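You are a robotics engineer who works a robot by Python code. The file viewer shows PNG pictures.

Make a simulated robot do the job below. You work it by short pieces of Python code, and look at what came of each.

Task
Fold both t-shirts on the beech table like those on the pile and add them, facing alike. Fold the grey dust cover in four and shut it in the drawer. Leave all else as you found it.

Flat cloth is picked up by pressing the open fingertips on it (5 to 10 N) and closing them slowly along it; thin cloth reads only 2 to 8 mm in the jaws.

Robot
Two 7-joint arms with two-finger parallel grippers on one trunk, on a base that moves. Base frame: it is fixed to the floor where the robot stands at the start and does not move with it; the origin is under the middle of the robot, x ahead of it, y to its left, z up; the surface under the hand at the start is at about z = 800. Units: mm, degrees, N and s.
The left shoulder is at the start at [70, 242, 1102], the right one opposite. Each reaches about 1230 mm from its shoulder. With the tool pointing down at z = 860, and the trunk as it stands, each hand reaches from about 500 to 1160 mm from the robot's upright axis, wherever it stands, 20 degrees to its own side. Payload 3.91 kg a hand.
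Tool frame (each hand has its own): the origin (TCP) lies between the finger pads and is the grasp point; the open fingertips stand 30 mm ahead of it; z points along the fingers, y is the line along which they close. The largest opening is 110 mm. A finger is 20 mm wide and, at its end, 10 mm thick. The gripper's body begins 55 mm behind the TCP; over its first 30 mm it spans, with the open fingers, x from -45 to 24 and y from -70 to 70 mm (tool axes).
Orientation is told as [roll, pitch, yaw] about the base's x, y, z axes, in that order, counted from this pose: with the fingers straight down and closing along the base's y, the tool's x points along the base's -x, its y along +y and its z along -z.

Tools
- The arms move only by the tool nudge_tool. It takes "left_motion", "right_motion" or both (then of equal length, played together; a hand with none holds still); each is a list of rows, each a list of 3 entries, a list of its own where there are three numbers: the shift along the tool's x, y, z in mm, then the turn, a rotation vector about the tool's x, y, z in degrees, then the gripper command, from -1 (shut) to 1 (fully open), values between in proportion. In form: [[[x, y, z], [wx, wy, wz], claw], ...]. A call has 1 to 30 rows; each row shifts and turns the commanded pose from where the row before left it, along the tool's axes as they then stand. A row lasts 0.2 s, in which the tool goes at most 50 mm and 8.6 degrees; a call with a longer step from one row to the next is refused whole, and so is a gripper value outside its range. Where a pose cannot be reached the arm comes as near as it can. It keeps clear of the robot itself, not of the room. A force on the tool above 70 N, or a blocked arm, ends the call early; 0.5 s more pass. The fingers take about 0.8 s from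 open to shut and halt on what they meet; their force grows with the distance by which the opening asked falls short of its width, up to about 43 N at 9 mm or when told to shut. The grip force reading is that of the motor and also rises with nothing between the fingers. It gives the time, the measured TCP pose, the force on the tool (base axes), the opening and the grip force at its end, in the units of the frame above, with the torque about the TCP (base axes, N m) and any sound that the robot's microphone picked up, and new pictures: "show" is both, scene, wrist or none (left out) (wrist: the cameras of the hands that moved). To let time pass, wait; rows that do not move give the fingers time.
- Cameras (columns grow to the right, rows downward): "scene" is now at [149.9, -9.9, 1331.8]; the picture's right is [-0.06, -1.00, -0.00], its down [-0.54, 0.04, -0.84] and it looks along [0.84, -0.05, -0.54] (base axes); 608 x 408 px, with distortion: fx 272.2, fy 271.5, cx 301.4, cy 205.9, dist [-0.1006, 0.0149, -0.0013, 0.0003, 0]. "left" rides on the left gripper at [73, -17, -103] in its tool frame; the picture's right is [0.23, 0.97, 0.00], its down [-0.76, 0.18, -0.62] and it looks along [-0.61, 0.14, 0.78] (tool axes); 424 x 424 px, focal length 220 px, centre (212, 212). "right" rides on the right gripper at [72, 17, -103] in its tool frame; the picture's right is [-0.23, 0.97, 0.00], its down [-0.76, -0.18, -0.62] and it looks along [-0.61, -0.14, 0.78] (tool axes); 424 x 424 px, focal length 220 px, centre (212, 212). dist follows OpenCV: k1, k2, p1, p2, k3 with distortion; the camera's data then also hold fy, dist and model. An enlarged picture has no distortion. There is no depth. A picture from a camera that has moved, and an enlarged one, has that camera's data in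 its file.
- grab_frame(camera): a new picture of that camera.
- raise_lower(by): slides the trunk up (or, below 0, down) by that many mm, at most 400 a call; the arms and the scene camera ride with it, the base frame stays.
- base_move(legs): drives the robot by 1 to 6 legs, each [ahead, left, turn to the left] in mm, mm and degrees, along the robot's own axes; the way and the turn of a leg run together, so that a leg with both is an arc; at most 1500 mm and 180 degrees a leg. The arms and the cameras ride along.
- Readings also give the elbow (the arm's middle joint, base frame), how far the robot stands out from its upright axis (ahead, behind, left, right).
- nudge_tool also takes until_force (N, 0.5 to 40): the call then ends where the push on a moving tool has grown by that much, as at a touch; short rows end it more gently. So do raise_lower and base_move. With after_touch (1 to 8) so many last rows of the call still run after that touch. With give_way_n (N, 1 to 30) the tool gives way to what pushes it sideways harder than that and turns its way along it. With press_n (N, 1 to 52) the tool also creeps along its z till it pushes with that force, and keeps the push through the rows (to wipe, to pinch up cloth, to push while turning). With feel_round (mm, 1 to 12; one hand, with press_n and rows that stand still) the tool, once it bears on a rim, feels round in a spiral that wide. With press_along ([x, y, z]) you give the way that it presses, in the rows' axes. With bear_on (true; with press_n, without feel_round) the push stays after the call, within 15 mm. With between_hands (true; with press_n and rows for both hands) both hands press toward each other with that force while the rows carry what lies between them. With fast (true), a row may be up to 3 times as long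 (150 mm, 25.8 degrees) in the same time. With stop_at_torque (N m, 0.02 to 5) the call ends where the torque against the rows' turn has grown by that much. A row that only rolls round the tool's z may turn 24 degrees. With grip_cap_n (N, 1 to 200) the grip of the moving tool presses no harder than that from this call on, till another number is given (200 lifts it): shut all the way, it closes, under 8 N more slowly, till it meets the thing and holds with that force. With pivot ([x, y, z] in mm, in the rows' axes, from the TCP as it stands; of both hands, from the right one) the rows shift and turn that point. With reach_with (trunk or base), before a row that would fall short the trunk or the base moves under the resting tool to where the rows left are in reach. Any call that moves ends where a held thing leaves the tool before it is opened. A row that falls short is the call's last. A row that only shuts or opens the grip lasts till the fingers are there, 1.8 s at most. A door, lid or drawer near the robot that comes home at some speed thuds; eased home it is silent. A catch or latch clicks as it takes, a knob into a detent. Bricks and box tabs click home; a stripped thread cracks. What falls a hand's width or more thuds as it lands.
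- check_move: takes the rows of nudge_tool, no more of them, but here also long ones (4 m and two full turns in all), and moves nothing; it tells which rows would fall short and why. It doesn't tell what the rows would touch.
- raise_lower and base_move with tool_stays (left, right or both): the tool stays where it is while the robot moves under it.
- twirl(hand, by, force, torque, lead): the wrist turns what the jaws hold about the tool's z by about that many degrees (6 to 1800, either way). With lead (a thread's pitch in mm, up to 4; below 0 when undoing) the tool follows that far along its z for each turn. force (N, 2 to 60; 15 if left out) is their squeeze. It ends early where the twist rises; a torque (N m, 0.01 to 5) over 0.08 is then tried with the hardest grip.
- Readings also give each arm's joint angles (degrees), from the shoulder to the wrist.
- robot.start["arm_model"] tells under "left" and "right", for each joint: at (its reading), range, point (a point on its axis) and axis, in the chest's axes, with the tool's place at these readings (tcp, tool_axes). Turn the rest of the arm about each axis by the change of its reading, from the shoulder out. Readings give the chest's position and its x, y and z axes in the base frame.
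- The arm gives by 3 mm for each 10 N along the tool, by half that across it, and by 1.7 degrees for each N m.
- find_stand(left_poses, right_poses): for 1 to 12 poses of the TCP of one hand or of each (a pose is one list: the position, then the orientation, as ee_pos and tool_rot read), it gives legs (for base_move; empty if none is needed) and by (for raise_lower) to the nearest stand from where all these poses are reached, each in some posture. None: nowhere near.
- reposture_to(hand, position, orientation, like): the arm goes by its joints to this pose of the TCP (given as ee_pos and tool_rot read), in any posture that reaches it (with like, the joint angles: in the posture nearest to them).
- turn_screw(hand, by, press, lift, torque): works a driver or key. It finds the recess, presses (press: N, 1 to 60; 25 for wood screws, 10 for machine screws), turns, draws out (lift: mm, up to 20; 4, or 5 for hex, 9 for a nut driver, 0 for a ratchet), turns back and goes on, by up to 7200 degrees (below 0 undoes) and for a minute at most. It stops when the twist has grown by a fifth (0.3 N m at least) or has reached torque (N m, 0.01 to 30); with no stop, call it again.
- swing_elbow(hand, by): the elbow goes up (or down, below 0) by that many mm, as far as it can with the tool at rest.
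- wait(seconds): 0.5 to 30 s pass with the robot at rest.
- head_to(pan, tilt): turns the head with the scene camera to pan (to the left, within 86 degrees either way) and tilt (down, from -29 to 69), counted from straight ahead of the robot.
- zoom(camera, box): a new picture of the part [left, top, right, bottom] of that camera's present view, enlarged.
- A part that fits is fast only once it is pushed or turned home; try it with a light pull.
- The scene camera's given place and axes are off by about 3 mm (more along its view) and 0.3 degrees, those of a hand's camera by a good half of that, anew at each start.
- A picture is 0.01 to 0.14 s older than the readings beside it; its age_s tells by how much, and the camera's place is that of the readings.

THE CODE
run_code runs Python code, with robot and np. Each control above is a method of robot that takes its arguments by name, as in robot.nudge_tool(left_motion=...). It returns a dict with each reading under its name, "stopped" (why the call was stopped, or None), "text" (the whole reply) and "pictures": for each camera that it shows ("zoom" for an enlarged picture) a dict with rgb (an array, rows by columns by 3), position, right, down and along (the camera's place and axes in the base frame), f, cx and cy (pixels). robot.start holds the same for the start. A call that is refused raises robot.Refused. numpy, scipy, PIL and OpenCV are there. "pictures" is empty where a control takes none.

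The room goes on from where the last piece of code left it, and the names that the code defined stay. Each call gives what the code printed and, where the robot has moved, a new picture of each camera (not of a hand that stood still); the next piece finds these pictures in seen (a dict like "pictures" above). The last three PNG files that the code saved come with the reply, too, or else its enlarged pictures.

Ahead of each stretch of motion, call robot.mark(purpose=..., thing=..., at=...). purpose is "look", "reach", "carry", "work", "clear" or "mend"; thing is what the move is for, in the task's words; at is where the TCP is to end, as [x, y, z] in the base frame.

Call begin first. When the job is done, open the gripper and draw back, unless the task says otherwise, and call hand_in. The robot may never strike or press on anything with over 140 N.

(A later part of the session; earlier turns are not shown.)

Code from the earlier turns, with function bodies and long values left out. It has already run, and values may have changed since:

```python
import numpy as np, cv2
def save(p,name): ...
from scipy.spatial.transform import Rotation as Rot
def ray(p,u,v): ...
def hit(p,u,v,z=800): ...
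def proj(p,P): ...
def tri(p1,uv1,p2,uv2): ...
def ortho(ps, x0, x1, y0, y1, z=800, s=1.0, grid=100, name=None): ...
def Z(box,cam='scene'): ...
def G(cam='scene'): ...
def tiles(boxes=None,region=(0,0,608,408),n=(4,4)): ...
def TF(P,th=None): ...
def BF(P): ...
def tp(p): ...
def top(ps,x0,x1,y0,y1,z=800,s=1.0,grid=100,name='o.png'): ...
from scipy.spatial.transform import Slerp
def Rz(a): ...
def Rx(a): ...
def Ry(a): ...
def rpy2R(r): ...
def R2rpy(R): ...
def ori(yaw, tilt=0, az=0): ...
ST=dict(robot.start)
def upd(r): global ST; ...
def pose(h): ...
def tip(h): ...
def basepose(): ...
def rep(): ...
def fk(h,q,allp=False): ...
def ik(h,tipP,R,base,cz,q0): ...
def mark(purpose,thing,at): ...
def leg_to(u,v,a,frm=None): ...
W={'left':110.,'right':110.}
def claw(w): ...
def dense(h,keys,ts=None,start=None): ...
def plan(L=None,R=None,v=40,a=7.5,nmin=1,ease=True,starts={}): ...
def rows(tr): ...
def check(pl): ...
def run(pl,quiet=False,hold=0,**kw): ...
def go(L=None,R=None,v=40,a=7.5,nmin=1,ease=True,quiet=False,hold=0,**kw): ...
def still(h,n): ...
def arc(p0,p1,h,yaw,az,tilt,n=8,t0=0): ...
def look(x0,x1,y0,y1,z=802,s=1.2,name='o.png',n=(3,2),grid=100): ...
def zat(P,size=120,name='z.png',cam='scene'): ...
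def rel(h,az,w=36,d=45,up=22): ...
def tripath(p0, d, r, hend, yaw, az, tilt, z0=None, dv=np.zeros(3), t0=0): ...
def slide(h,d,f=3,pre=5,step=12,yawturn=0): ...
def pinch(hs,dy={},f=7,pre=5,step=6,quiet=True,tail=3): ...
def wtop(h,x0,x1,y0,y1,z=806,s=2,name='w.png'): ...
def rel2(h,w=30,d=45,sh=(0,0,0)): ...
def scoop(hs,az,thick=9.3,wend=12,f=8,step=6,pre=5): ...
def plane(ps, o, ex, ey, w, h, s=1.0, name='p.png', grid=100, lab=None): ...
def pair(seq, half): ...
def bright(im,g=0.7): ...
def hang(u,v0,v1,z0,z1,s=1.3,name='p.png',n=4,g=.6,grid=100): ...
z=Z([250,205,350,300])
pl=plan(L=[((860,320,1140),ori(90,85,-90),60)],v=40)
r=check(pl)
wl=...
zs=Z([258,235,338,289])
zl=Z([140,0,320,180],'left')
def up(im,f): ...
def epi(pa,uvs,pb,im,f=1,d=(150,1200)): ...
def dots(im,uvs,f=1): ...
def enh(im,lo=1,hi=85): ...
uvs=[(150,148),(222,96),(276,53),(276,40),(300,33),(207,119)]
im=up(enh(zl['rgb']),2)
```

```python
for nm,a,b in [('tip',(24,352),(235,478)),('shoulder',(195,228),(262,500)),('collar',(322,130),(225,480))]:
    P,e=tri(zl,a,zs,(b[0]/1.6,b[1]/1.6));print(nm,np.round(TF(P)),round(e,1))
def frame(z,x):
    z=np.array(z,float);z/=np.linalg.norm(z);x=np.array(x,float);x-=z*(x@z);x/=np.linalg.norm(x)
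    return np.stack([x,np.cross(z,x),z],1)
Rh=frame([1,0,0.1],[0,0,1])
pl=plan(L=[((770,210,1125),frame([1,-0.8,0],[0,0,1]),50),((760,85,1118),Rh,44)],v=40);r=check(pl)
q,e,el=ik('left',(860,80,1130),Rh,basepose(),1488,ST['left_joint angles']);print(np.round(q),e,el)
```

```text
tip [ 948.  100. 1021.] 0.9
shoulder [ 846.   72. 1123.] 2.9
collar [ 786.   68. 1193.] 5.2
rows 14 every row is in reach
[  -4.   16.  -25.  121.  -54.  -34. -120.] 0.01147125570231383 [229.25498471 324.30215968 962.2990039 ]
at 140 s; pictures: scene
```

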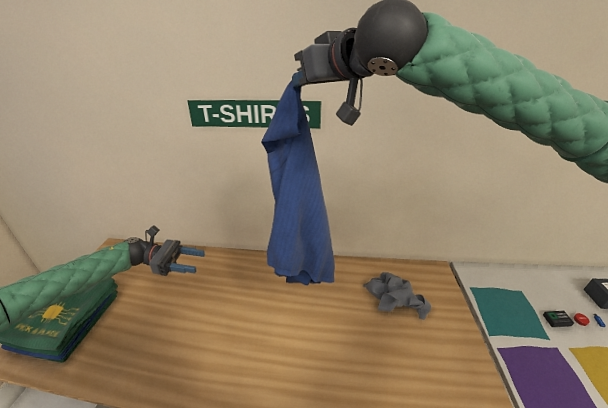

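```python
mark('reach','blue t-shirt, shoulder',[815,72,1142]);run(pl)
wl2=G('left');zl2=Z([110,0,310,200],'left');save(up(enh(zl2['rgb']),2),'z.png')
```

```text
t=143.9 stop=None base=[ 1.526e+02 -5.240e+01  1.000e-01] chest z=1488
 l tip=[ 759.8   81.7 1118.7] zax=[1.  0.  0.1] yax=[ 0. -1. -0.] F=[-0.7  0.5  1. ] w=46.1 g=0.0 J=[ -21    1  -14  130  -49  -18 -138] el=[ 64 195 970]
 r tip=[ 853.5   13.2 1645.8] zax=[ 0.72  0.61 -0.34] yax=[-0.64  0.76  0.01] F=[-0.6  0.9 -0.8] w=2.5 g=43.1 J=[ 97  36 -68 124  54 -64  57] el=[ 670 -586 1559]
  > left joints allow a turn about the tool's z of: [80.0, -10.0]
at 144 s; pictures: scene, left, z.png
```

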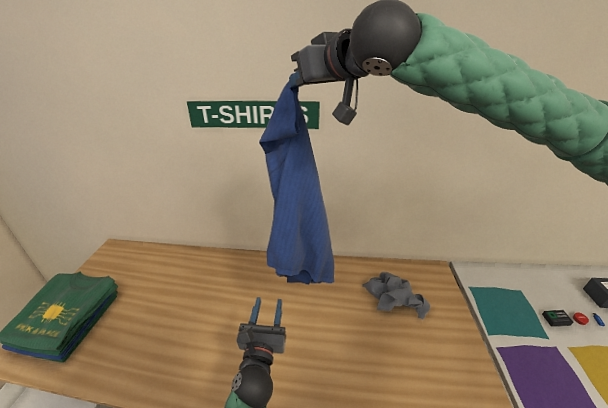

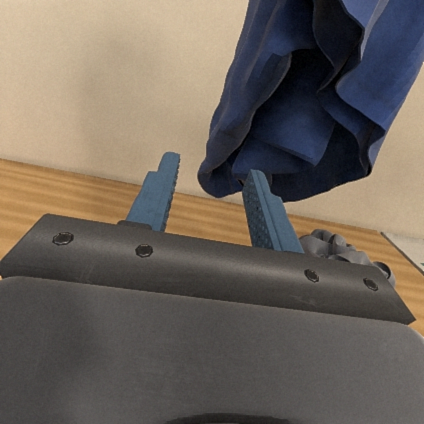

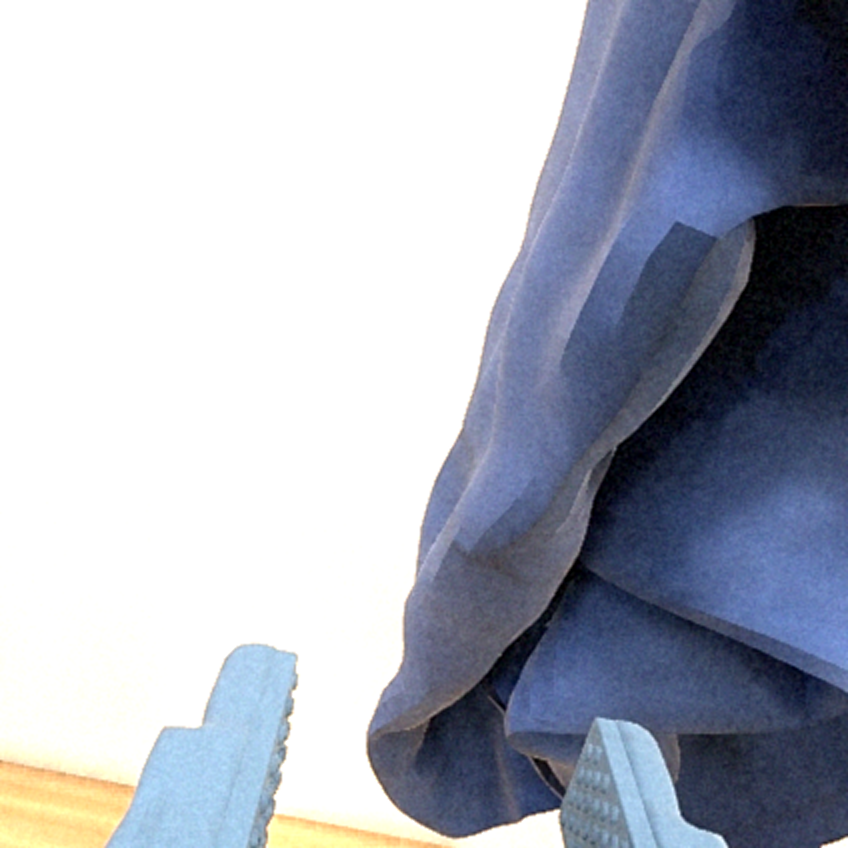

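```python
z=Z([190,0,424,234],'left');im=up(enh(z['rgb']),2.2);save(im,'z.png')
# epipolar lines from the side view (shirt has shifted about 5 mm toward -v with the right hand)
zl_s=dict(zl);zl_s['position']=np.array(zl['position'])+BF(np.array([0,-5.5,0]))
pts=[(24,352),(195,228),(322,130),(243,197),(322,100),(160,280)]
im=up(enh(z['rgb']),2.2);save(epi(zl_s,pts,z,im,2.2,d=(250,600)),'z2.png')
```

```text
at 146 s; pictures: z.png, z2.png
```

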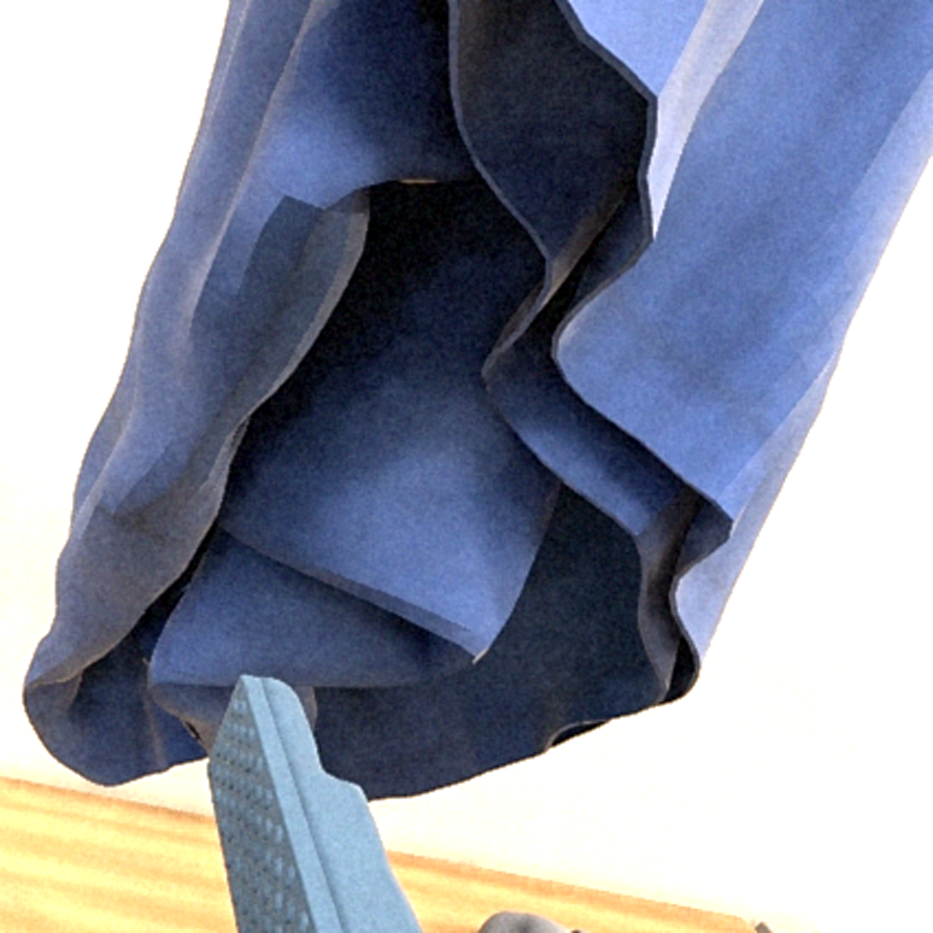

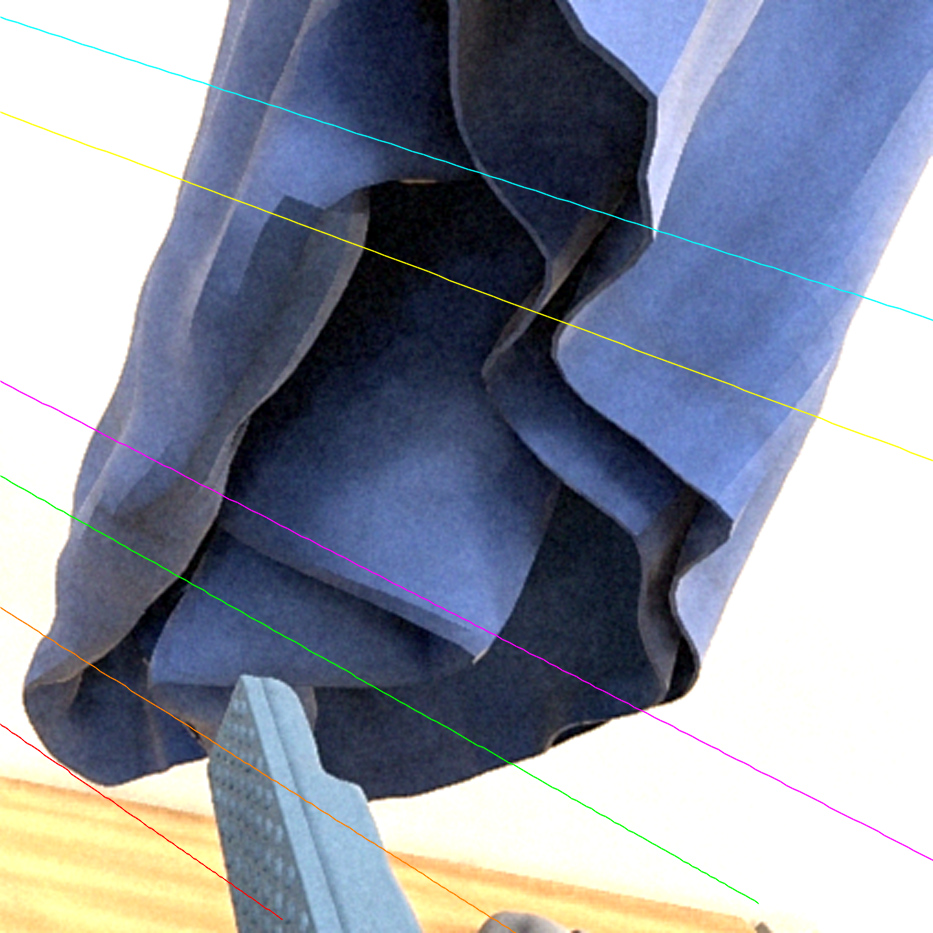

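```python
for nm,a,b in [('shoulder',(195,228),(125,545)),('sh L',(195,228),(75,518)),('sh R',(195,228),(182,575)),('mid',(243,197),(165,465)),('mid L',(243,197),(98,432)),('mid R',(243,197),(222,493)),('collar',(322,130),(275,215)),('inner',(160,280),(160,705))]:
    P,e=tri(zl_s,a,z,(b[0]/2.2,b[1]/2.2));print(nm,np.round(TF(P)),round(e,1))
rep()
```

```text
shoulder [ 845.   74. 1125.] 0.3
sh L [ 847.   88. 1128.] 0.1
sh R [ 844.   58. 1121.] 0.8
mid [ 820.   73. 1148.] 0.1
mid L [ 823.   88. 1151.] 0.1
mid R [ 818.   60. 1146.] 0.4
collar [ 786.   71. 1192.] 0.0
inner [ 860.   51. 1078.] 0.9
t=143.9 stop=None base=[ 1.526e+02 -5.240e+01  1.000e-01] chest z=1488
 l tip=[ 759.8   81.7 1118.7] zax=[1.  0.  0.1] yax=[ 0. -1. -0.] F=[-0.7  0.5  1. ] w=46.1 g=0.0 J=[ -21    1  -14  130  -49  -18 -138] el=[ 64 195 970]
 r tip=[ 853.5   13.2 1645.8] zax=[ 0.72  0.61 -0.34] yax=[-0.64  0.76  0.01] F=[-0.6  0.9 -0.8] w=2.5 g=43.1 J=[ 97  36 -68 124  54 -64  57] el=[ 670 -586 1559]
  > left joints allow a turn about the tool's z of: [80.0, -10.0]
at 146 s; pictures: none, as the robot has not moved
```

```python
Rh=frame([1,0,0.27],[0,0,1])
pl=plan(L=[((790,77,1133),Rh,54),((850,76,1150),Rh,54)],v=25);r=check(pl)
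def shut(hs,step=12,tail=3):
    n=int(np.ceil(max(W[h] for h in hs)/step))
    upd(robot.nudge_tool(**{h+'_motion':[[[0,0,0],[0,0,0],claw(w)] for w in np.linspace(W[h],0,n+1)[1:]]+[[[0,0,0],[0,0,0],-1]]*tail for h in hs}))
    for h in hs: W[h]=0.
    rep()
if 'every row' in r['text']:
    mark('reach','blue t-shirt, shoulder',[821,76,1142]);run(pl,quiet=True)
    save(enh(G('left')['rgb']),'z.png')
    shut(['left'])
```

```text
rows 6 every row is in reach
t=161.9 stop=None base=[ 1.526e+02 -5.230e+01  1.000e-01] chest z=1488
 l tip=[ 849.9   79.1 1148.6] zax=[ 0.97 -0.01  0.26] yax=[-0. -1. -0.] F=[-0.4  0.7  1.1] w=2.8 g=10.7 J=[  -7   11  -21  121  -74  -24 -106] el=[194 283 955]
 r tip=[ 853.6   15.8 1645.7] zax=[ 0.72  0.61 -0.34] yax=[-0.64  0.77  0.01] F=[-0.4  0.3 -1.1] w=2.5 g=43.7 J=[ 97  36 -68 125  54 -64  57] el=[ 670 -589 1559]
  > left joints allow a turn about the tool's z of: [80.0, -70.0]
at 162 s; pictures: scene, left, z.png
```

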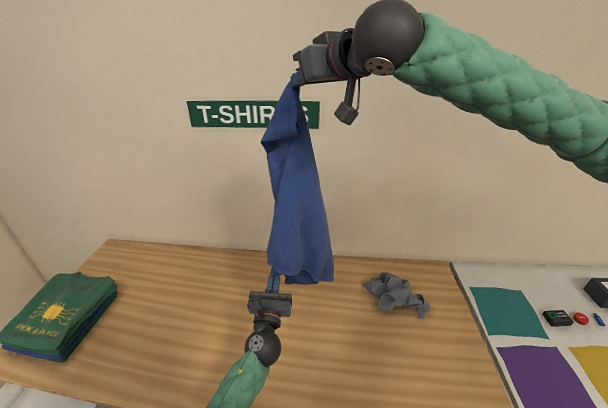

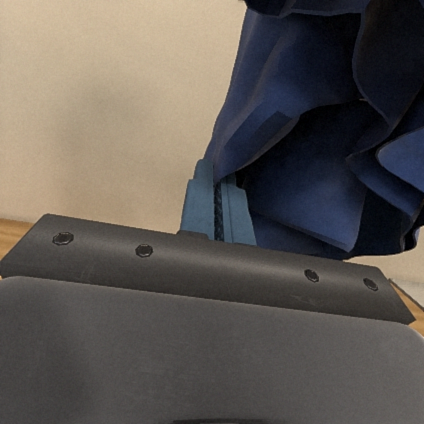

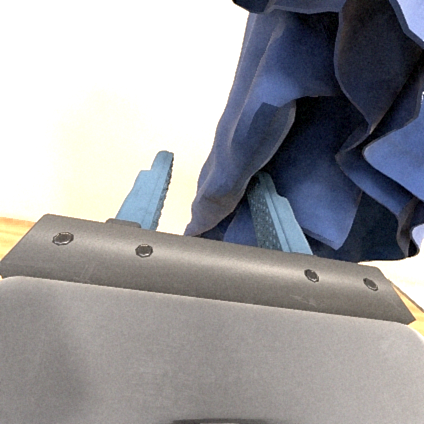

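```python
pL=tip('left');pR=tip('right');print(np.linalg.norm(pL-pR))
RL0=pose('left')[1];RR0=pose('right')[1]
RL1=ori(90,30,-90);RR1=ori(45,50,60)
sl=Slerp([0,1],Rot.from_matrix([RL0,RL1]));sr=Slerp([0,1],Rot.from_matrix([RR0,RR1]))
Lk=[];Rk=[]
for f,ang,mid in [(0.1,25,(850,45,1405)),(0.35,50,(848,35,1425)),(0.65,80,(845,20,1440)),(0.9,110,(840,0,1420)),(1,135,(835,-20,1385))]:
    e=np.array([0,np.sin(np.radians(ang)),-np.cos(np.radians(ang))])*245
    Lk.append((np.array(mid)+e,sl(f).as_matrix()));Rk.append((np.array(mid)-e,sr(f).as_matrix()))
pl=plan(Lk,Rk,v=38);r=check(pl)
q=np.array(ST['left_joint angles'])
for P,R in Lk:
    q,e,el=ik('left',P,R,basepose(),1488,q);print(np.round(P),np.round(q),round(e,1),np.round(el))
```

```text
501.1072246814313
rows 20 left hand would fall short: row 10, 11, 12, 13, 14, 15, 16, 17, 18, 19 (row 10: joint 7 at its end (1 is at the shoulder); short by 19.0 mm and 4.0 degrees; another posture of the arm reaches the last pose; with reach_with the robot looks for a place from which the rows are in reach)
[ 850.  149. 1183.] [  -1.   34.  -25.  127.  -47.  -32. -115.] 0.0 [ 252.  482. 1030.]
[ 848.  223. 1268.] [  22.   71.  -40.  133.   -1.  -26. -125.] 0.0 [ 324.  698. 1317.]
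[ 845.  261. 1397.] [ 139.   73. -144.  130.   69.  -21. -169.] 61.1 [ 363.  705. 1604.]
[ 840.  230. 1504.] [ 150.   57. -144.  131.   86.  -32. -169.] 176.9 [ 401.  638. 1745.]
[ 835.  153. 1558.] [  69.   36.  -26.  116.  106. -112. -169.] 137.2 [ 655.  496. 1359.]
at 162 s; pictures: scene
```

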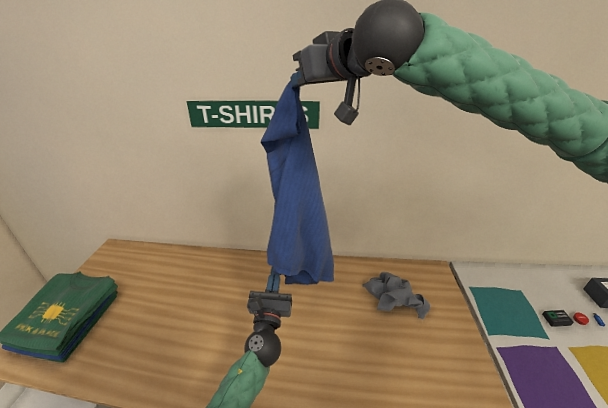

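```python
def fkT(h,q,base=None,cz=None):
    base=basepose() if base is None else base;cz=ST['chest position'][2] if cz is None else cz
    Rc=Rz(base[2]);c=np.array([base[0],base[1],cz])+Rc@np.array([11.,0,0])
    P,R,pts=fk(h,q,True);R=Rc@R
    return Rc@P+c+30*R[:,2],R,Rc@pts[3]+c
qa=np.array(ST['left_joint angles']);print(np.round(fkT('left',qa)[0]),tip('left'))
qb,e,el=ik('left',(835,153,1558),RL1,basepose(),1488,[85,40,-65,115,-95,85,-25]);print(np.round(qb),e,el)
for f in np.linspace(0,1,9):
    P,R,el=fkT('left',qa+(qb-qa)*f);print(round(f,2),np.round(P),np.round(R[:,2],2),np.round(R[:,0],2),np.round(el))
```

```text
[ 848.   84. 1159.] [ 849.85879609   79.10955925 1148.61437347]
[ 86.  52. -55. 109. -66.  95. -27.] 0.0025955776385463533 [ 579.19192864  603.53575225 1485.5601229 ]
0.0 [ 848.   84. 1159.] [ 0.96 -0.    0.27] [-0.27 -0.    0.96] [201. 283. 954.]
0.12 [ 883.    9. 1255.] [ 0.83 -0.35  0.44] [-0.43  0.12  0.9 ] [306. 328. 969.]
0.25 [ 887.  -52. 1329.] [ 0.6  -0.65  0.47] [-0.46  0.2   0.86] [ 403.  373. 1009.]
0.38 [ 877.  -88. 1379.] [ 0.35 -0.87  0.36] [-0.43  0.19  0.88] [ 486.  416. 1069.]
0.5 [ 865.  -95. 1410.] [ 0.14 -0.98  0.13] [-0.38  0.07  0.92] [ 550.  458. 1144.]
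0.62 [ 858.  -71. 1433.] [ 0.   -0.99 -0.16] [-0.33 -0.15  0.93] [ 592.  498. 1230.]
0.75 [ 856.  -17. 1461.] [-0.05 -0.89 -0.45] [-0.27 -0.42  0.86] [ 610.  536. 1320.]
0.88 [ 851.   60. 1502.] [-0.04 -0.72 -0.7 ] [-0.17 -0.68  0.71] [ 605.  571. 1407.]
1.0 [ 835.  153. 1558.] [ 0.   -0.5  -0.87] [ 0.   -0.87  0.5 ] [ 579.  604. 1485.]
at 162 s; pictures: none, as the robot has not moved
```

```python
RLs=[frame([0.8,-0.6,0.2],[0,0,1]),frame([0.25,-1,0.1],[0,0,1]),ori(90,72,-90),ori(90,50,-90),RL1]
Lk=[(k[0],R) for k,R in zip(Lk,RLs)]
pl=plan(Lk,Rk,v=38);r=check(pl)
d=np.linalg.norm(pl['left'][0]-pl['right'][0],axis=1);print(d.min(),d.max())
if 'every row' in r['text']:
    mark('work','blue t-shirt',[835,168,1584]);run(pl)
    H2=hang(835,-400,350,800,1700,s=1.1)
```

```text
rows 23 every row is in reach
481.39723255473183 501.10722468143126
t=167.8 stop=None base=[ 1.526e+02 -5.230e+01  1.000e-01] chest z=1488
 l tip=[ 834.4  153.5 1558.2] zax=[ 0.   -0.5  -0.87] yax=[-1. -0. -0.] F=[ 0.1  0.1 -1.6] w=2.8 g=11.4 J=[ 81  50 -46 110 -68  99 -24] el=[ 587  591 1454]
 r tip=[ 834.8 -191.8 1211.6] zax=[ 0.39  0.66 -0.64] yax=[-0.75  0.63  0.2 ] F=[-0.2  0.6  0.2] w=2.5 g=43.4 J=[ 66  64 -79 126  72 -38  19] el=[ 473 -762 1385]
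  > left joints allow a turn about the tool's z of: [150.0, -200.0]
  > right joints allow a turn about the tool's z of: [160.0, -250.0]
at 168 s; pictures: scene, right, left, p.png
```

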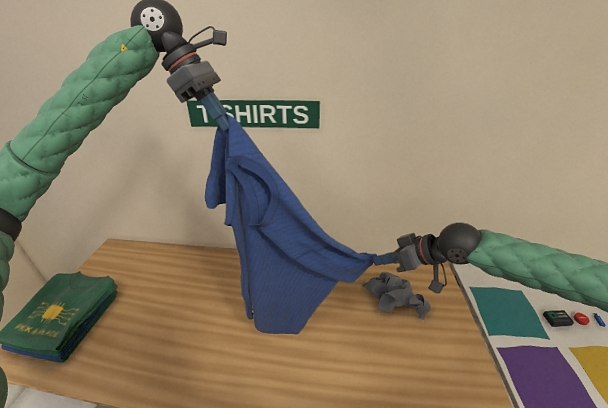

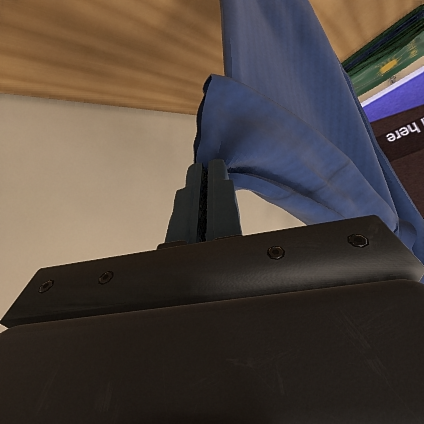

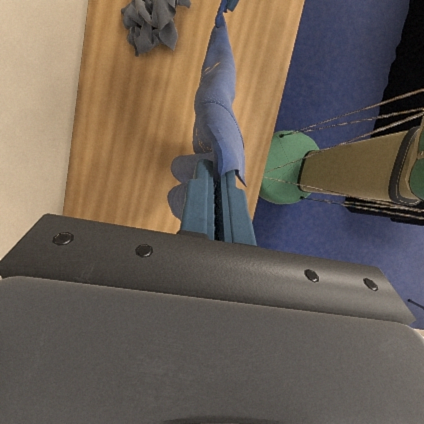

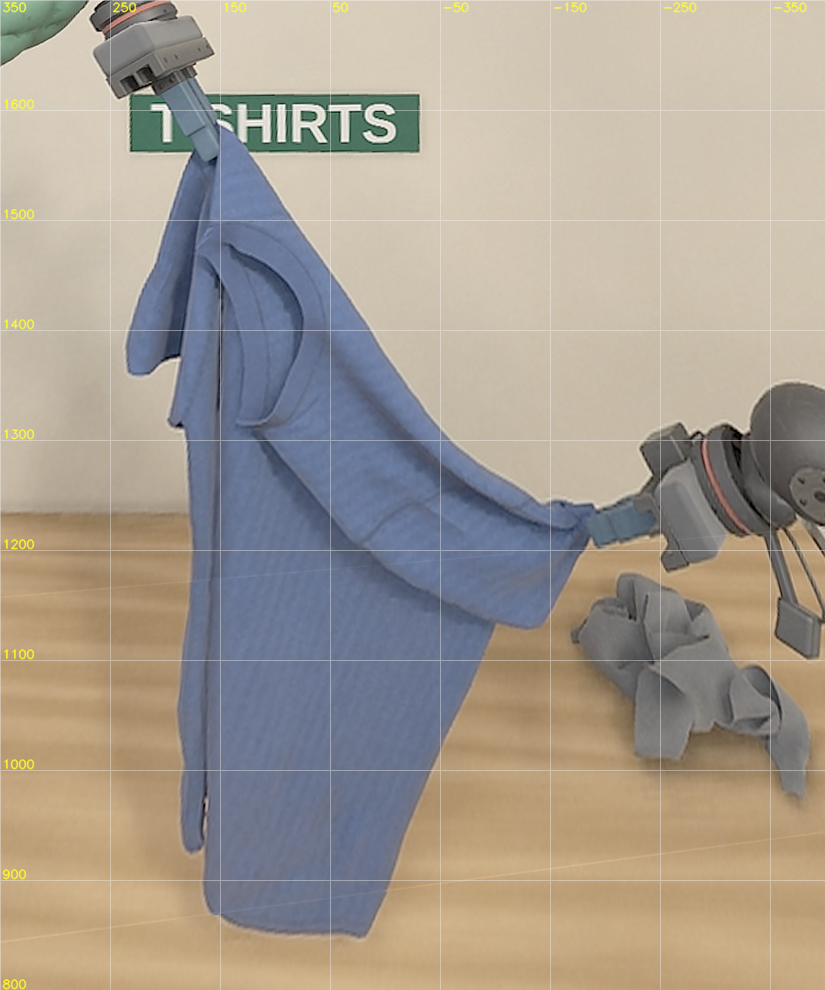

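```python
mark('clear','blue t-shirt, sleeve',[760,-120,1150])
Rr=ori(45,60,70)
pl=plan(R=[((835,-90,1125),Rr,0),((835,10,1085),Rr,0),((835,10,1085),Rr,45),((770,-110,1130),ori(45,65,70),50)],v=35);r=check(pl)
if 'every row' in r['text']:
    run(pl);upd(robot.wait(seconds=1))
    H3=hang(835,-150,350,800,1700,s=1.1)
    save(enh(Z([190,170,290,290])['rgb']),'z.png')
```

```text
rows 14 every row is in reach
t=172.3 stop=None base=[ 1.526e+02 -5.230e+01  1.000e-01] chest z=1488
 l tip=[ 834.4  154.1 1558.1] zax=[ 0.   -0.5  -0.87] yax=[-1. -0. -0.] F=[-0.   0.1 -1.6] w=2.8 g=10.6 J=[ 80  50 -46 110 -68  99 -24] el=[ 587  591 1454]
 r tip=[ 769.9 -109.3 1130.8] zax=[ 0.31  0.85 -0.42] yax=[-0.79  0.48  0.38] F=[-0.   0.5  0. ] w=50.5 g=0.1 J=[ 54  59 -82 126  69 -17  17] el=[ 474 -739 1313]
  > right joints allow a turn about the tool's z of: [170.0, -350.0]
at 175 s; pictures: scene, right, p.png, z.png
```

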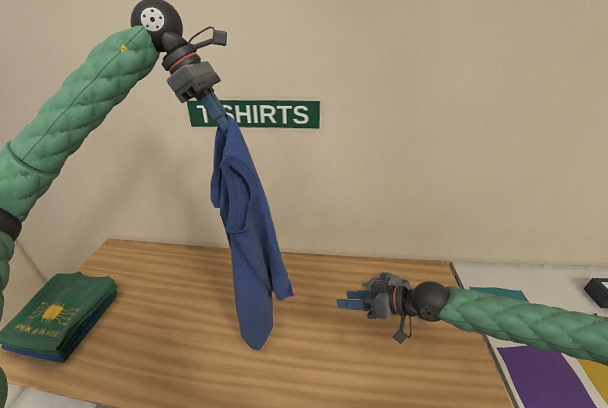

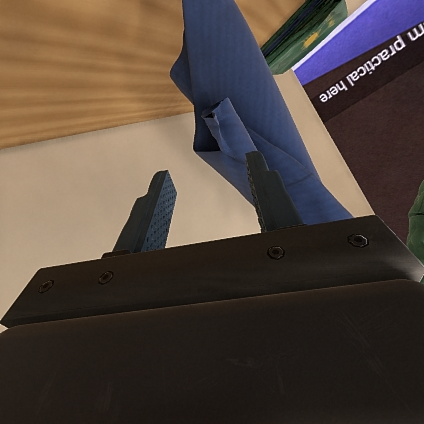

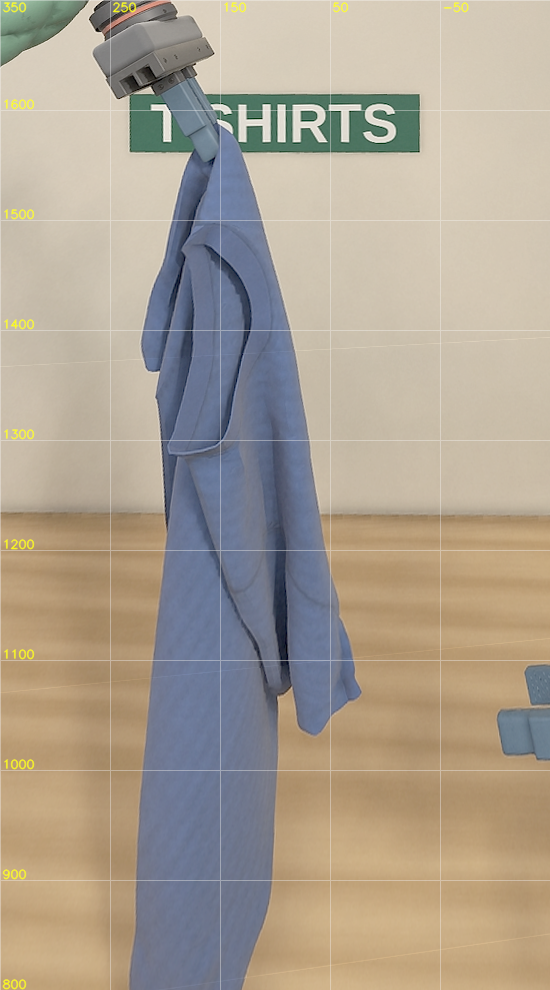

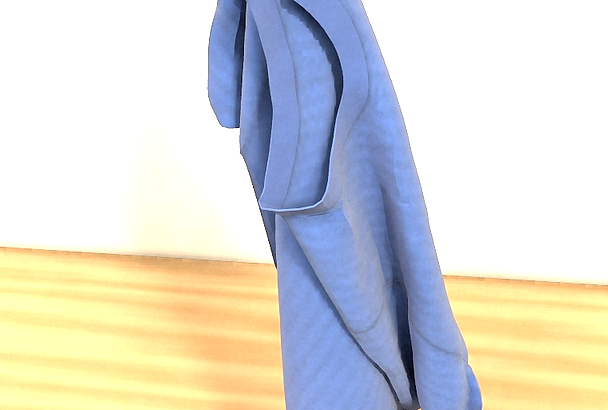

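```python
sA=G();zA=Z([195,170,315,310])
Rr=frame([1,0.35,0.0],[0,0,1])
pl=plan(L=[((860,120,1590),ori(135,30,-45)),((880,90,1610),ori(185,30,5))],R=[((720,-90,1170),frame([0.6,0.8,-0.25],[-0.5,0,-1])),((690,-20,1210),frame([1,0.4,0],[0,0,-1]))],v=30);r=check(pl)
q=np.array(ST['right_joint angles'])
for P,R in [((720,-90,1170),frame([0.6,0.8,-0.25],[-0.5,0,-1])),((690,-20,1210),frame([1,0.4,0],[0,0,-1])),((840,40,1240),frame([1,0.2,0.2],[0,0,-1]))]:
    q,e,el=ik('right',P,R,basepose(),1488,q);print(np.round(q),round(e,1),np.round(el))
```

```text
rows 14 every row is in reach
[ 13.  49. -44. 137.  27. -29.  40.] 0.0 [ 341. -685. 1136.]
[ -8.  16. -40. 140. -32. -41.  33.] 0.0 [ 187. -420.  965.]
[  2.  -2. -35. 121. -50. -32.  41.] 0.0 [ 274. -256.  951.]
at 175 s; pictures: scene, 319_zoom.png
```

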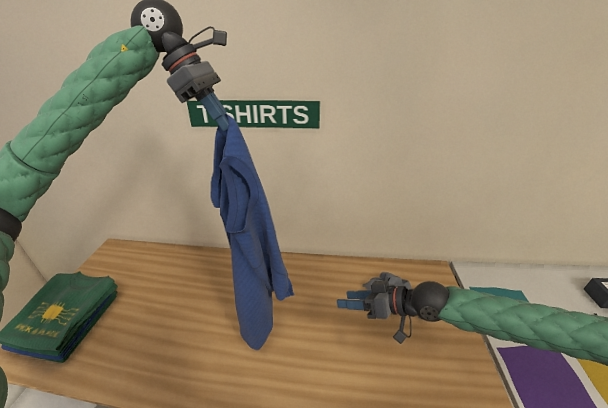

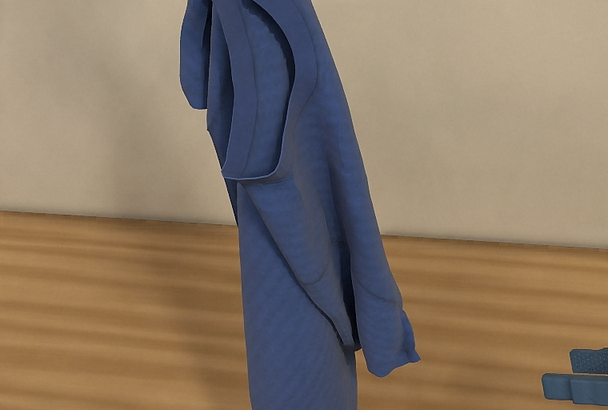

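```python
mark('reach','blue t-shirt, other shoulder',[662,-31,1210]);run(pl)
H4=hang(860,-150,300,900,1700,s=1.1)
wr=G('right');save(up(enh(wr['rgb']),2),'z.png')
```

```text
t=179.1 stop=None base=[ 1.526e+02 -5.230e+01  1.000e-01] chest z=1487
 l tip=[ 879.    90.1 1610.3] zax=[ 0.5   0.04 -0.87] yax=[ 0.08 -1.    0.  ] F=[ 0.1  0.7 -0.9] w=2.8 g=11.2 J=[107  42 -73 114 -97 103  74] el=[ 626  526 1624]
 r tip=[ 689.7  -20.1 1210.3] zax=[ 0.93  0.37 -0.  ] yax=[-0.37  0.93  0.01] F=[-0.9  0.3  0. ] w=50.5 g=0.0 J=[ -1  22 -47 141 -37 -47  44] el=[ 238 -473  977]
  > left joints allow a turn about the tool's z of: [240.0, -100.0]
  > right joints allow a turn about the tool's z of: [90.0, -310.0]
at 180 s; pictures: scene, right, left, p.png, z.png
```

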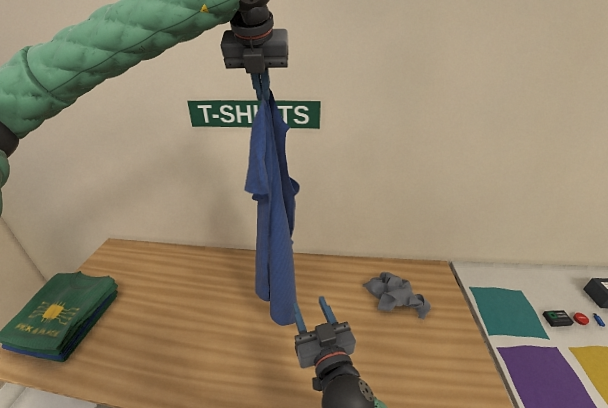

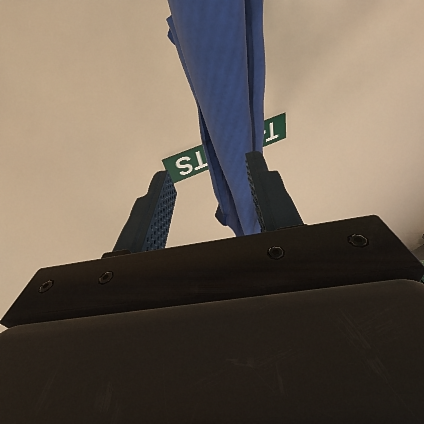

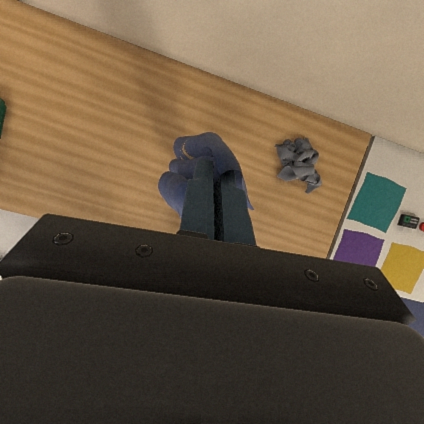

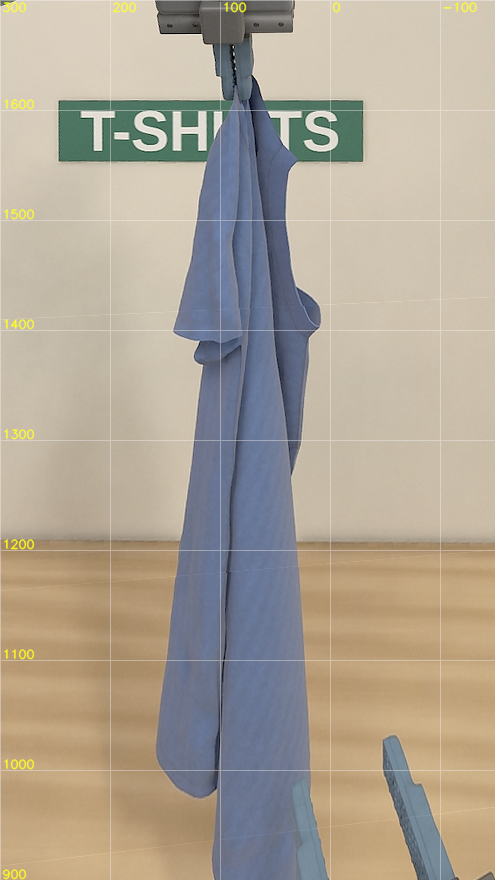

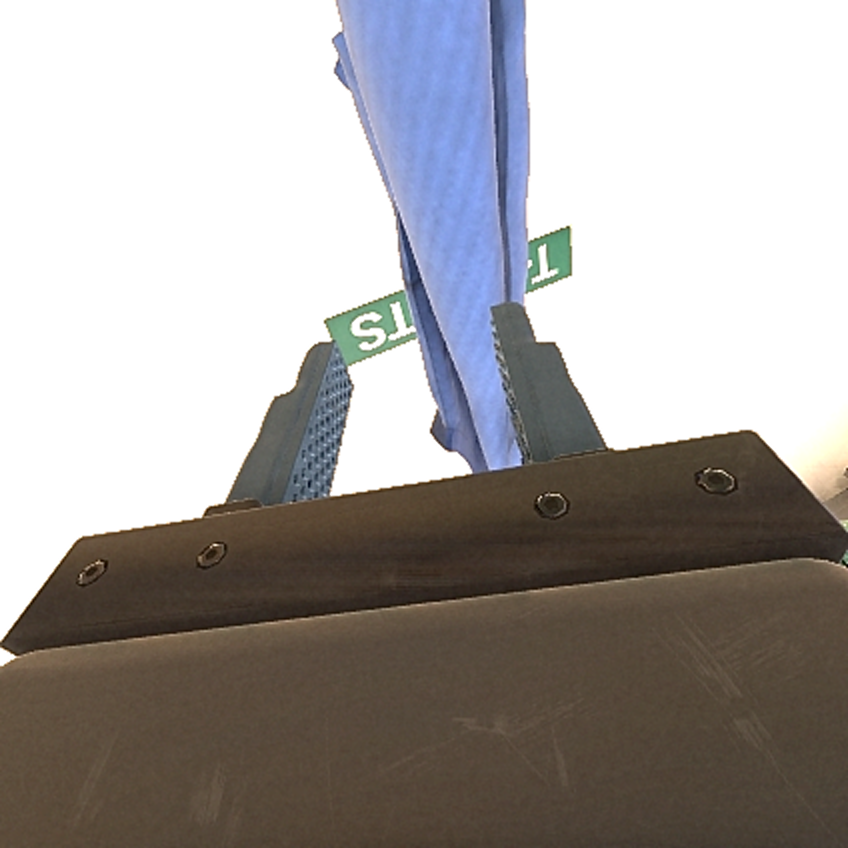

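```python
def moved(p,g0,g1,ang):
    q=dict(p);R=Rz(ang)
    q['position']=BF(np.array(g1,float))+R@(np.array(p['position'])-BF(np.array(g0,float)))
    for k in ['right','down','along']: q[k]=R@np.array(p[k])
    return q
zA2=moved(zA,(834.4,154.1,1558.1),tip('left'),95)
zB=Z([240,150,360,270]);ptsA=[(221,178),(243,190),(290,262),(308,285),(348,346),(372,375)]
save(dots(up(enh(zA['rgb']),1.6),ptsA,1.6),'z0.png')
save(epi(zA2,ptsA,zB,up(enh(zB['rgb']),1.6),1.6,d=(450,1100)),'z.png')
zC=Z([140,0,330,240],'right')
save(epi(zA2,ptsA,zC,up(enh(zC['rgb']),2),2,d=(450,1100)),'z2.png')
```

```text
at 183 s; pictures: z0.png, z.png, z2.png
```

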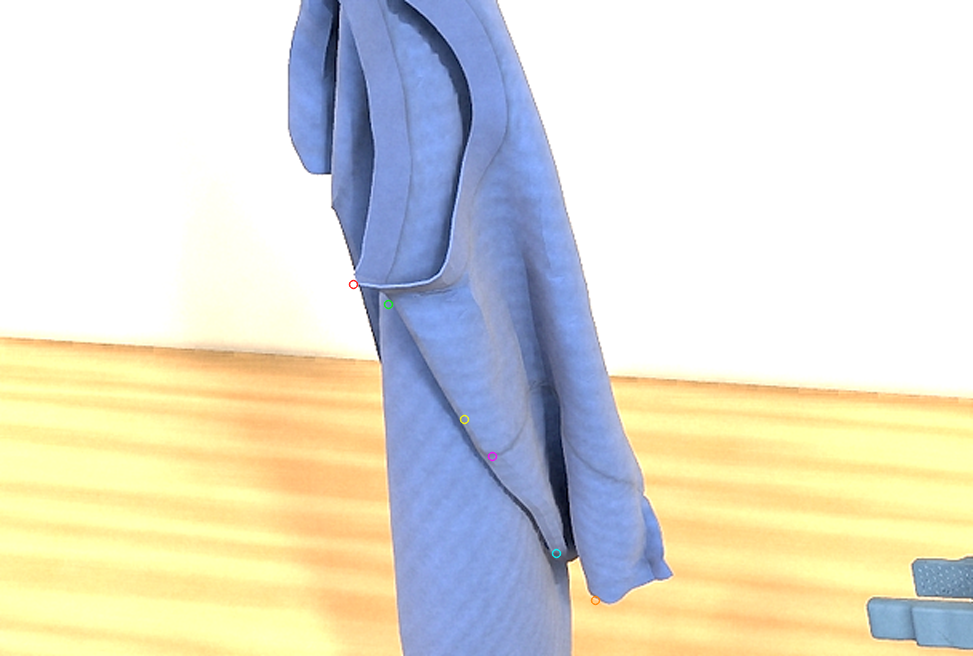

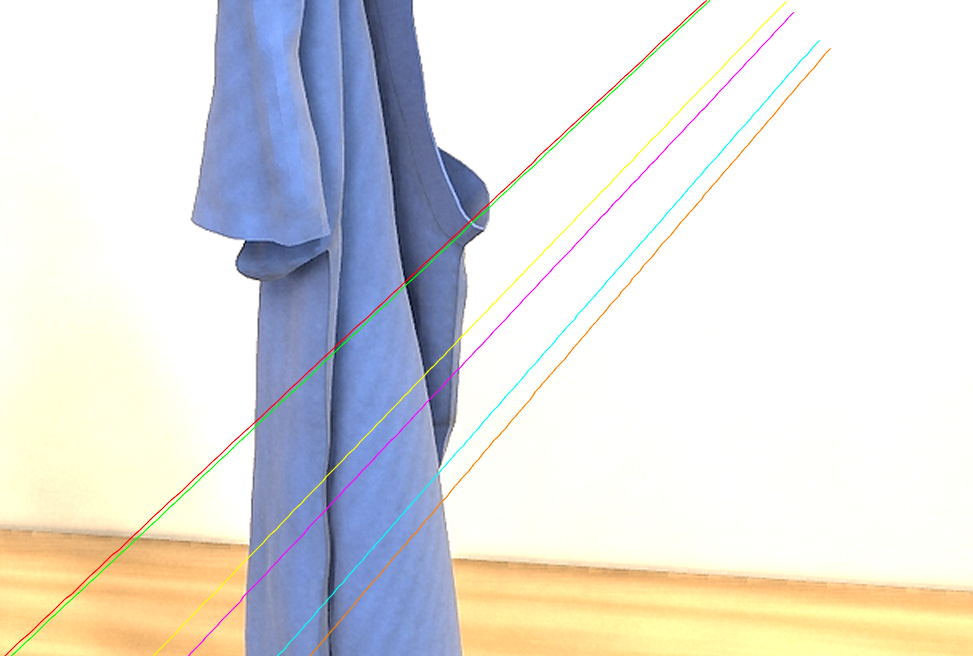

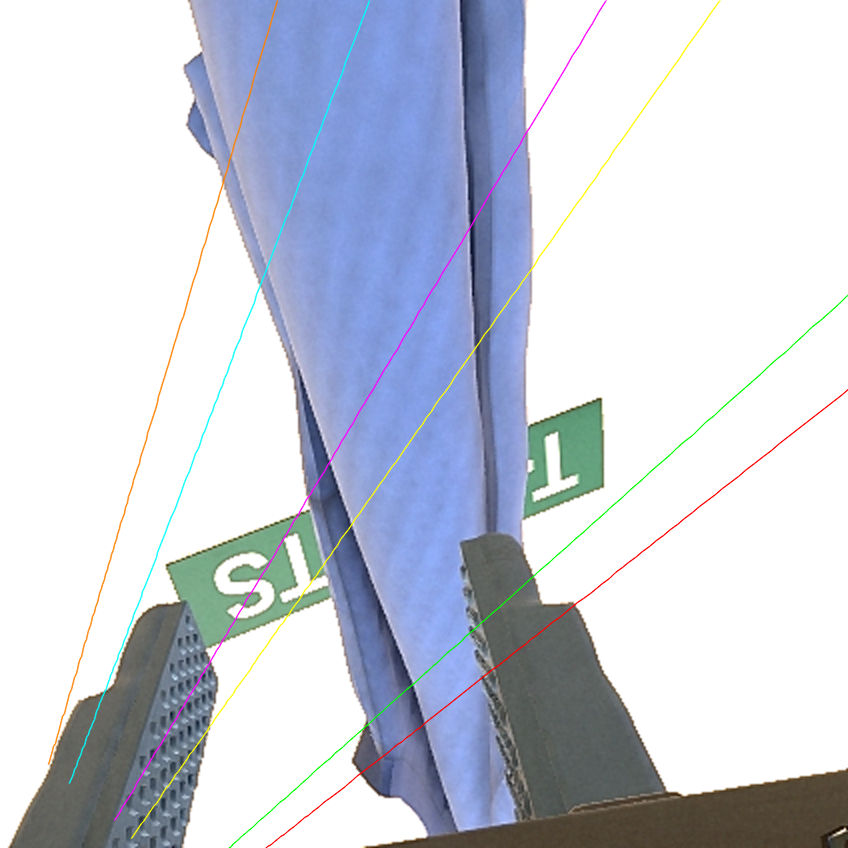

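```python
def T3(pa,a,pb,b,fa=1,fb=1):
    P,e=tri(pa,np.array(a)/fa,pb,np.array(b)/fb);return np.round(TF(P),1),round(e,1)
print('collar tip BC',T3(zB,(483,230),zC,(372,787),1.6,2),'AB',T3(zA2,(357,283),zB,(483,230),1.6,1.6))
print('collar base BC',T3(zB,(462,247),zC,(385,750),1.6,2),'AB',T3(zA2,(381,291),zB,(462,247),1.6,1.6))
print('seam BC',T3(zB,(448,427),zC,(316,497),1.6,2),'AB',T3(zA2,(483,455),zB,(448,427),1.6,1.6),'AC',T3(zA2,(483,455),zC,(316,497),1.6,2))
im=hang(900,-50,200,1100,1500,s=2.2,n=2,grid=50)
```

```text
collar tip BC (array([ 858.2,   14. , 1400.8]), np.float64(4.0)) AB (array([ 871.1,   16.1, 1397.1]), np.float64(8.3))
collar base BC (array([ 865.1,   25.9, 1387.3]), np.float64(7.5)) AB (array([ 877.2,   26.5, 1384.6]), np.float64(8.9))
seam BC (array([ 897.2,   35.7, 1261.9]), np.float64(3.2)) AB (array([ 910.7,   41.1, 1258.1]), np.float64(14.8)) AC (array([ 915.2,   41.9, 1268. ]), np.float64(0.9))
at 183 s; pictures: p.png
```

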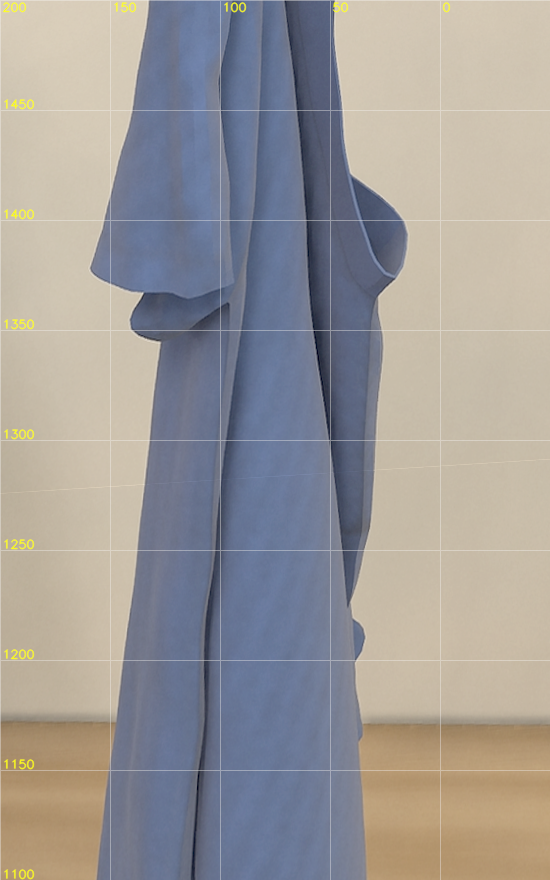

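```python
az=np.radians(35);Rr=frame([np.cos(az),np.sin(az),0.15],[0,0,-1]);E=np.array([891,33,1296.])
c0=E-11*Rr[:,1]*np.sign(Rr[1,1])
pl=plan(R=[(c0-110*Rr[:,2],Rr,38),(c0-40*Rr[:,2],Rr,36)],v=35);r=check(pl)
if 'every row' in r['text']:
    mark('reach','blue t-shirt, other shoulder',c0-8*Rr[:,2]);run(pl)
    zC=Z([110,40,330,260],'right');im=up(enh(zC['rgb']),2)
    save(dots(im,[proj(tp(zC),P) for P in [E,(900,36,1262),(868,26,1386)]],2),'z.png')
    save(up(enh(Z([250,170,340,260])['rgb']),1.4),'z2.png')
```

```text
rows 8 every row is in reach
t=185.5 stop=None base=[ 1.526e+02 -5.240e+01  1.000e-01] chest z=1487
 l tip=[ 878.5   90.2 1610.6] zax=[ 0.5   0.04 -0.87] yax=[ 0.08 -1.    0.  ] F=[ 0.1  0.7 -0.8] w=2.8 g=10.9 J=[107  42 -73 114 -97 103  74] el=[ 625  527 1625]
 r tip=[ 863.7    1.6 1290.7] zax=[0.81 0.57 0.15] yax=[-0.58  0.82 -0.01] F=[-0.5  0.2 -0.2] w=36.5 g=0.0 J=[ 23  26 -44 127 -16 -32  46] el=[ 441 -509 1042]
  > right joints allow a turn about the tool's z of: [130.0, -310.0]
at 186 s; pictures: scene, right, z.png, z2.png
```

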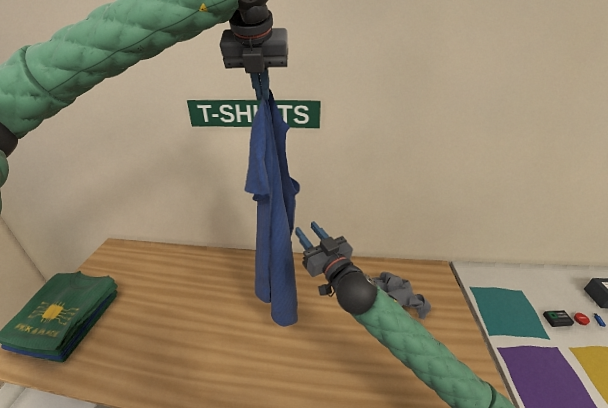

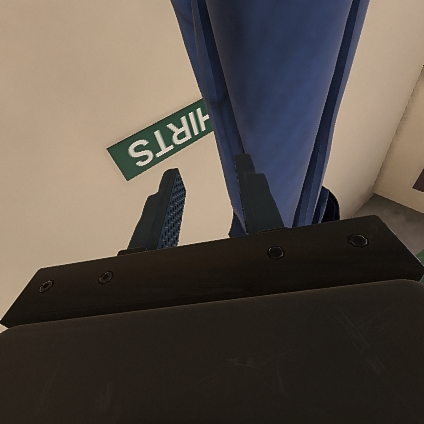

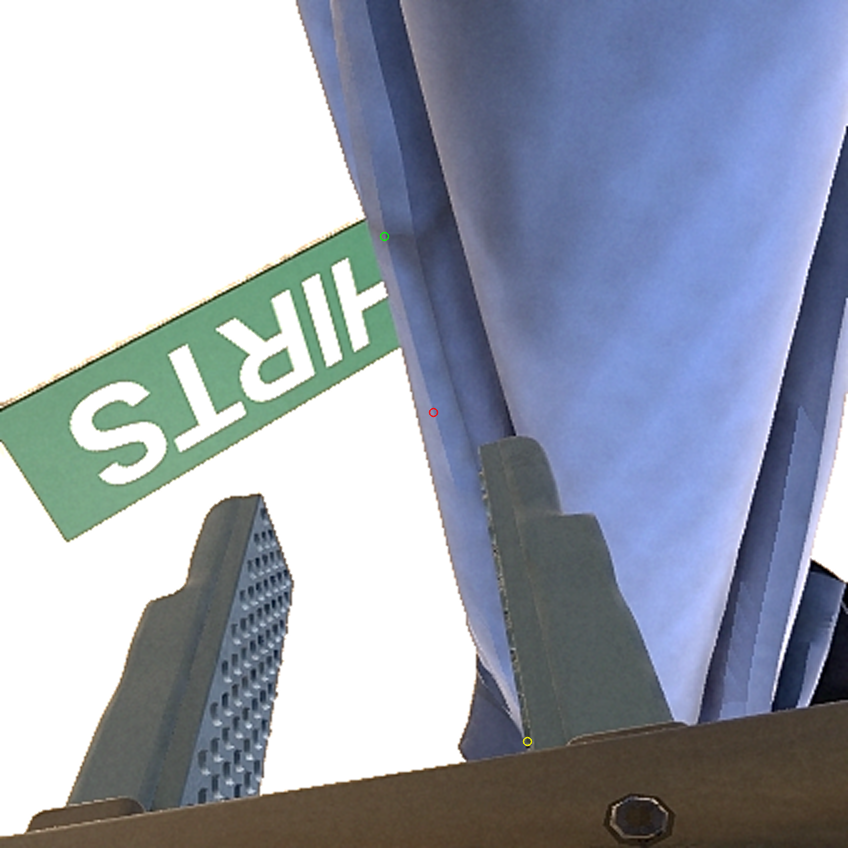

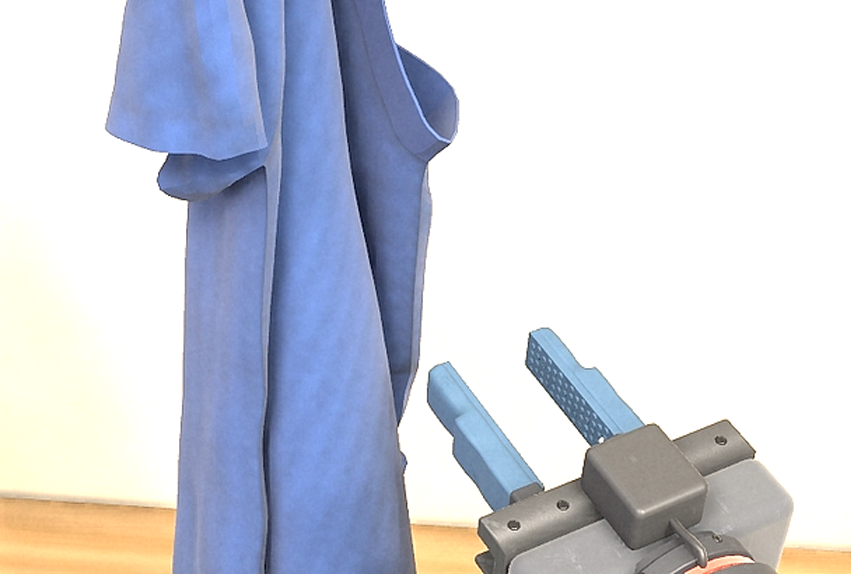

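```python
go(R=[(c0+26*Rr[:,2]+2*Rr[:,1],Rr,36)],v=18,quiet=True)
save(up(enh(Z([110,40,330,260],'right')['rgb']),1.5),'z.png')
shut(['right'])
save(up(enh(Z([110,40,330,260],'right')['rgb']),1.5),'z2.png')
```

```text
t=196.1 stop=None base=[ 1.526e+02 -5.230e+01  1.000e-01] chest z=1487
 l tip=[ 879.    90.2 1610.3] zax=[ 0.5   0.04 -0.87] yax=[ 0.08 -1.    0.  ] F=[ 0.2  0.5 -1. ] w=2.8 g=11.2 J=[107  42 -73 114 -97 103  74] el=[ 625  527 1625]
 r tip=[ 917.9   40.  1299.7] zax=[0.81 0.57 0.14] yax=[-0.58  0.82  0.  ] F=[-0.9  0.5 -0.1] w=2.6 g=7.3 J=[ 29  22 -46 120 -13 -32  46] el=[ 491 -467 1052]
  > right joints allow a turn about the tool's z of: [110.0, -320.0]
at 196 s; pictures: scene, right, z.png, z2.png
```

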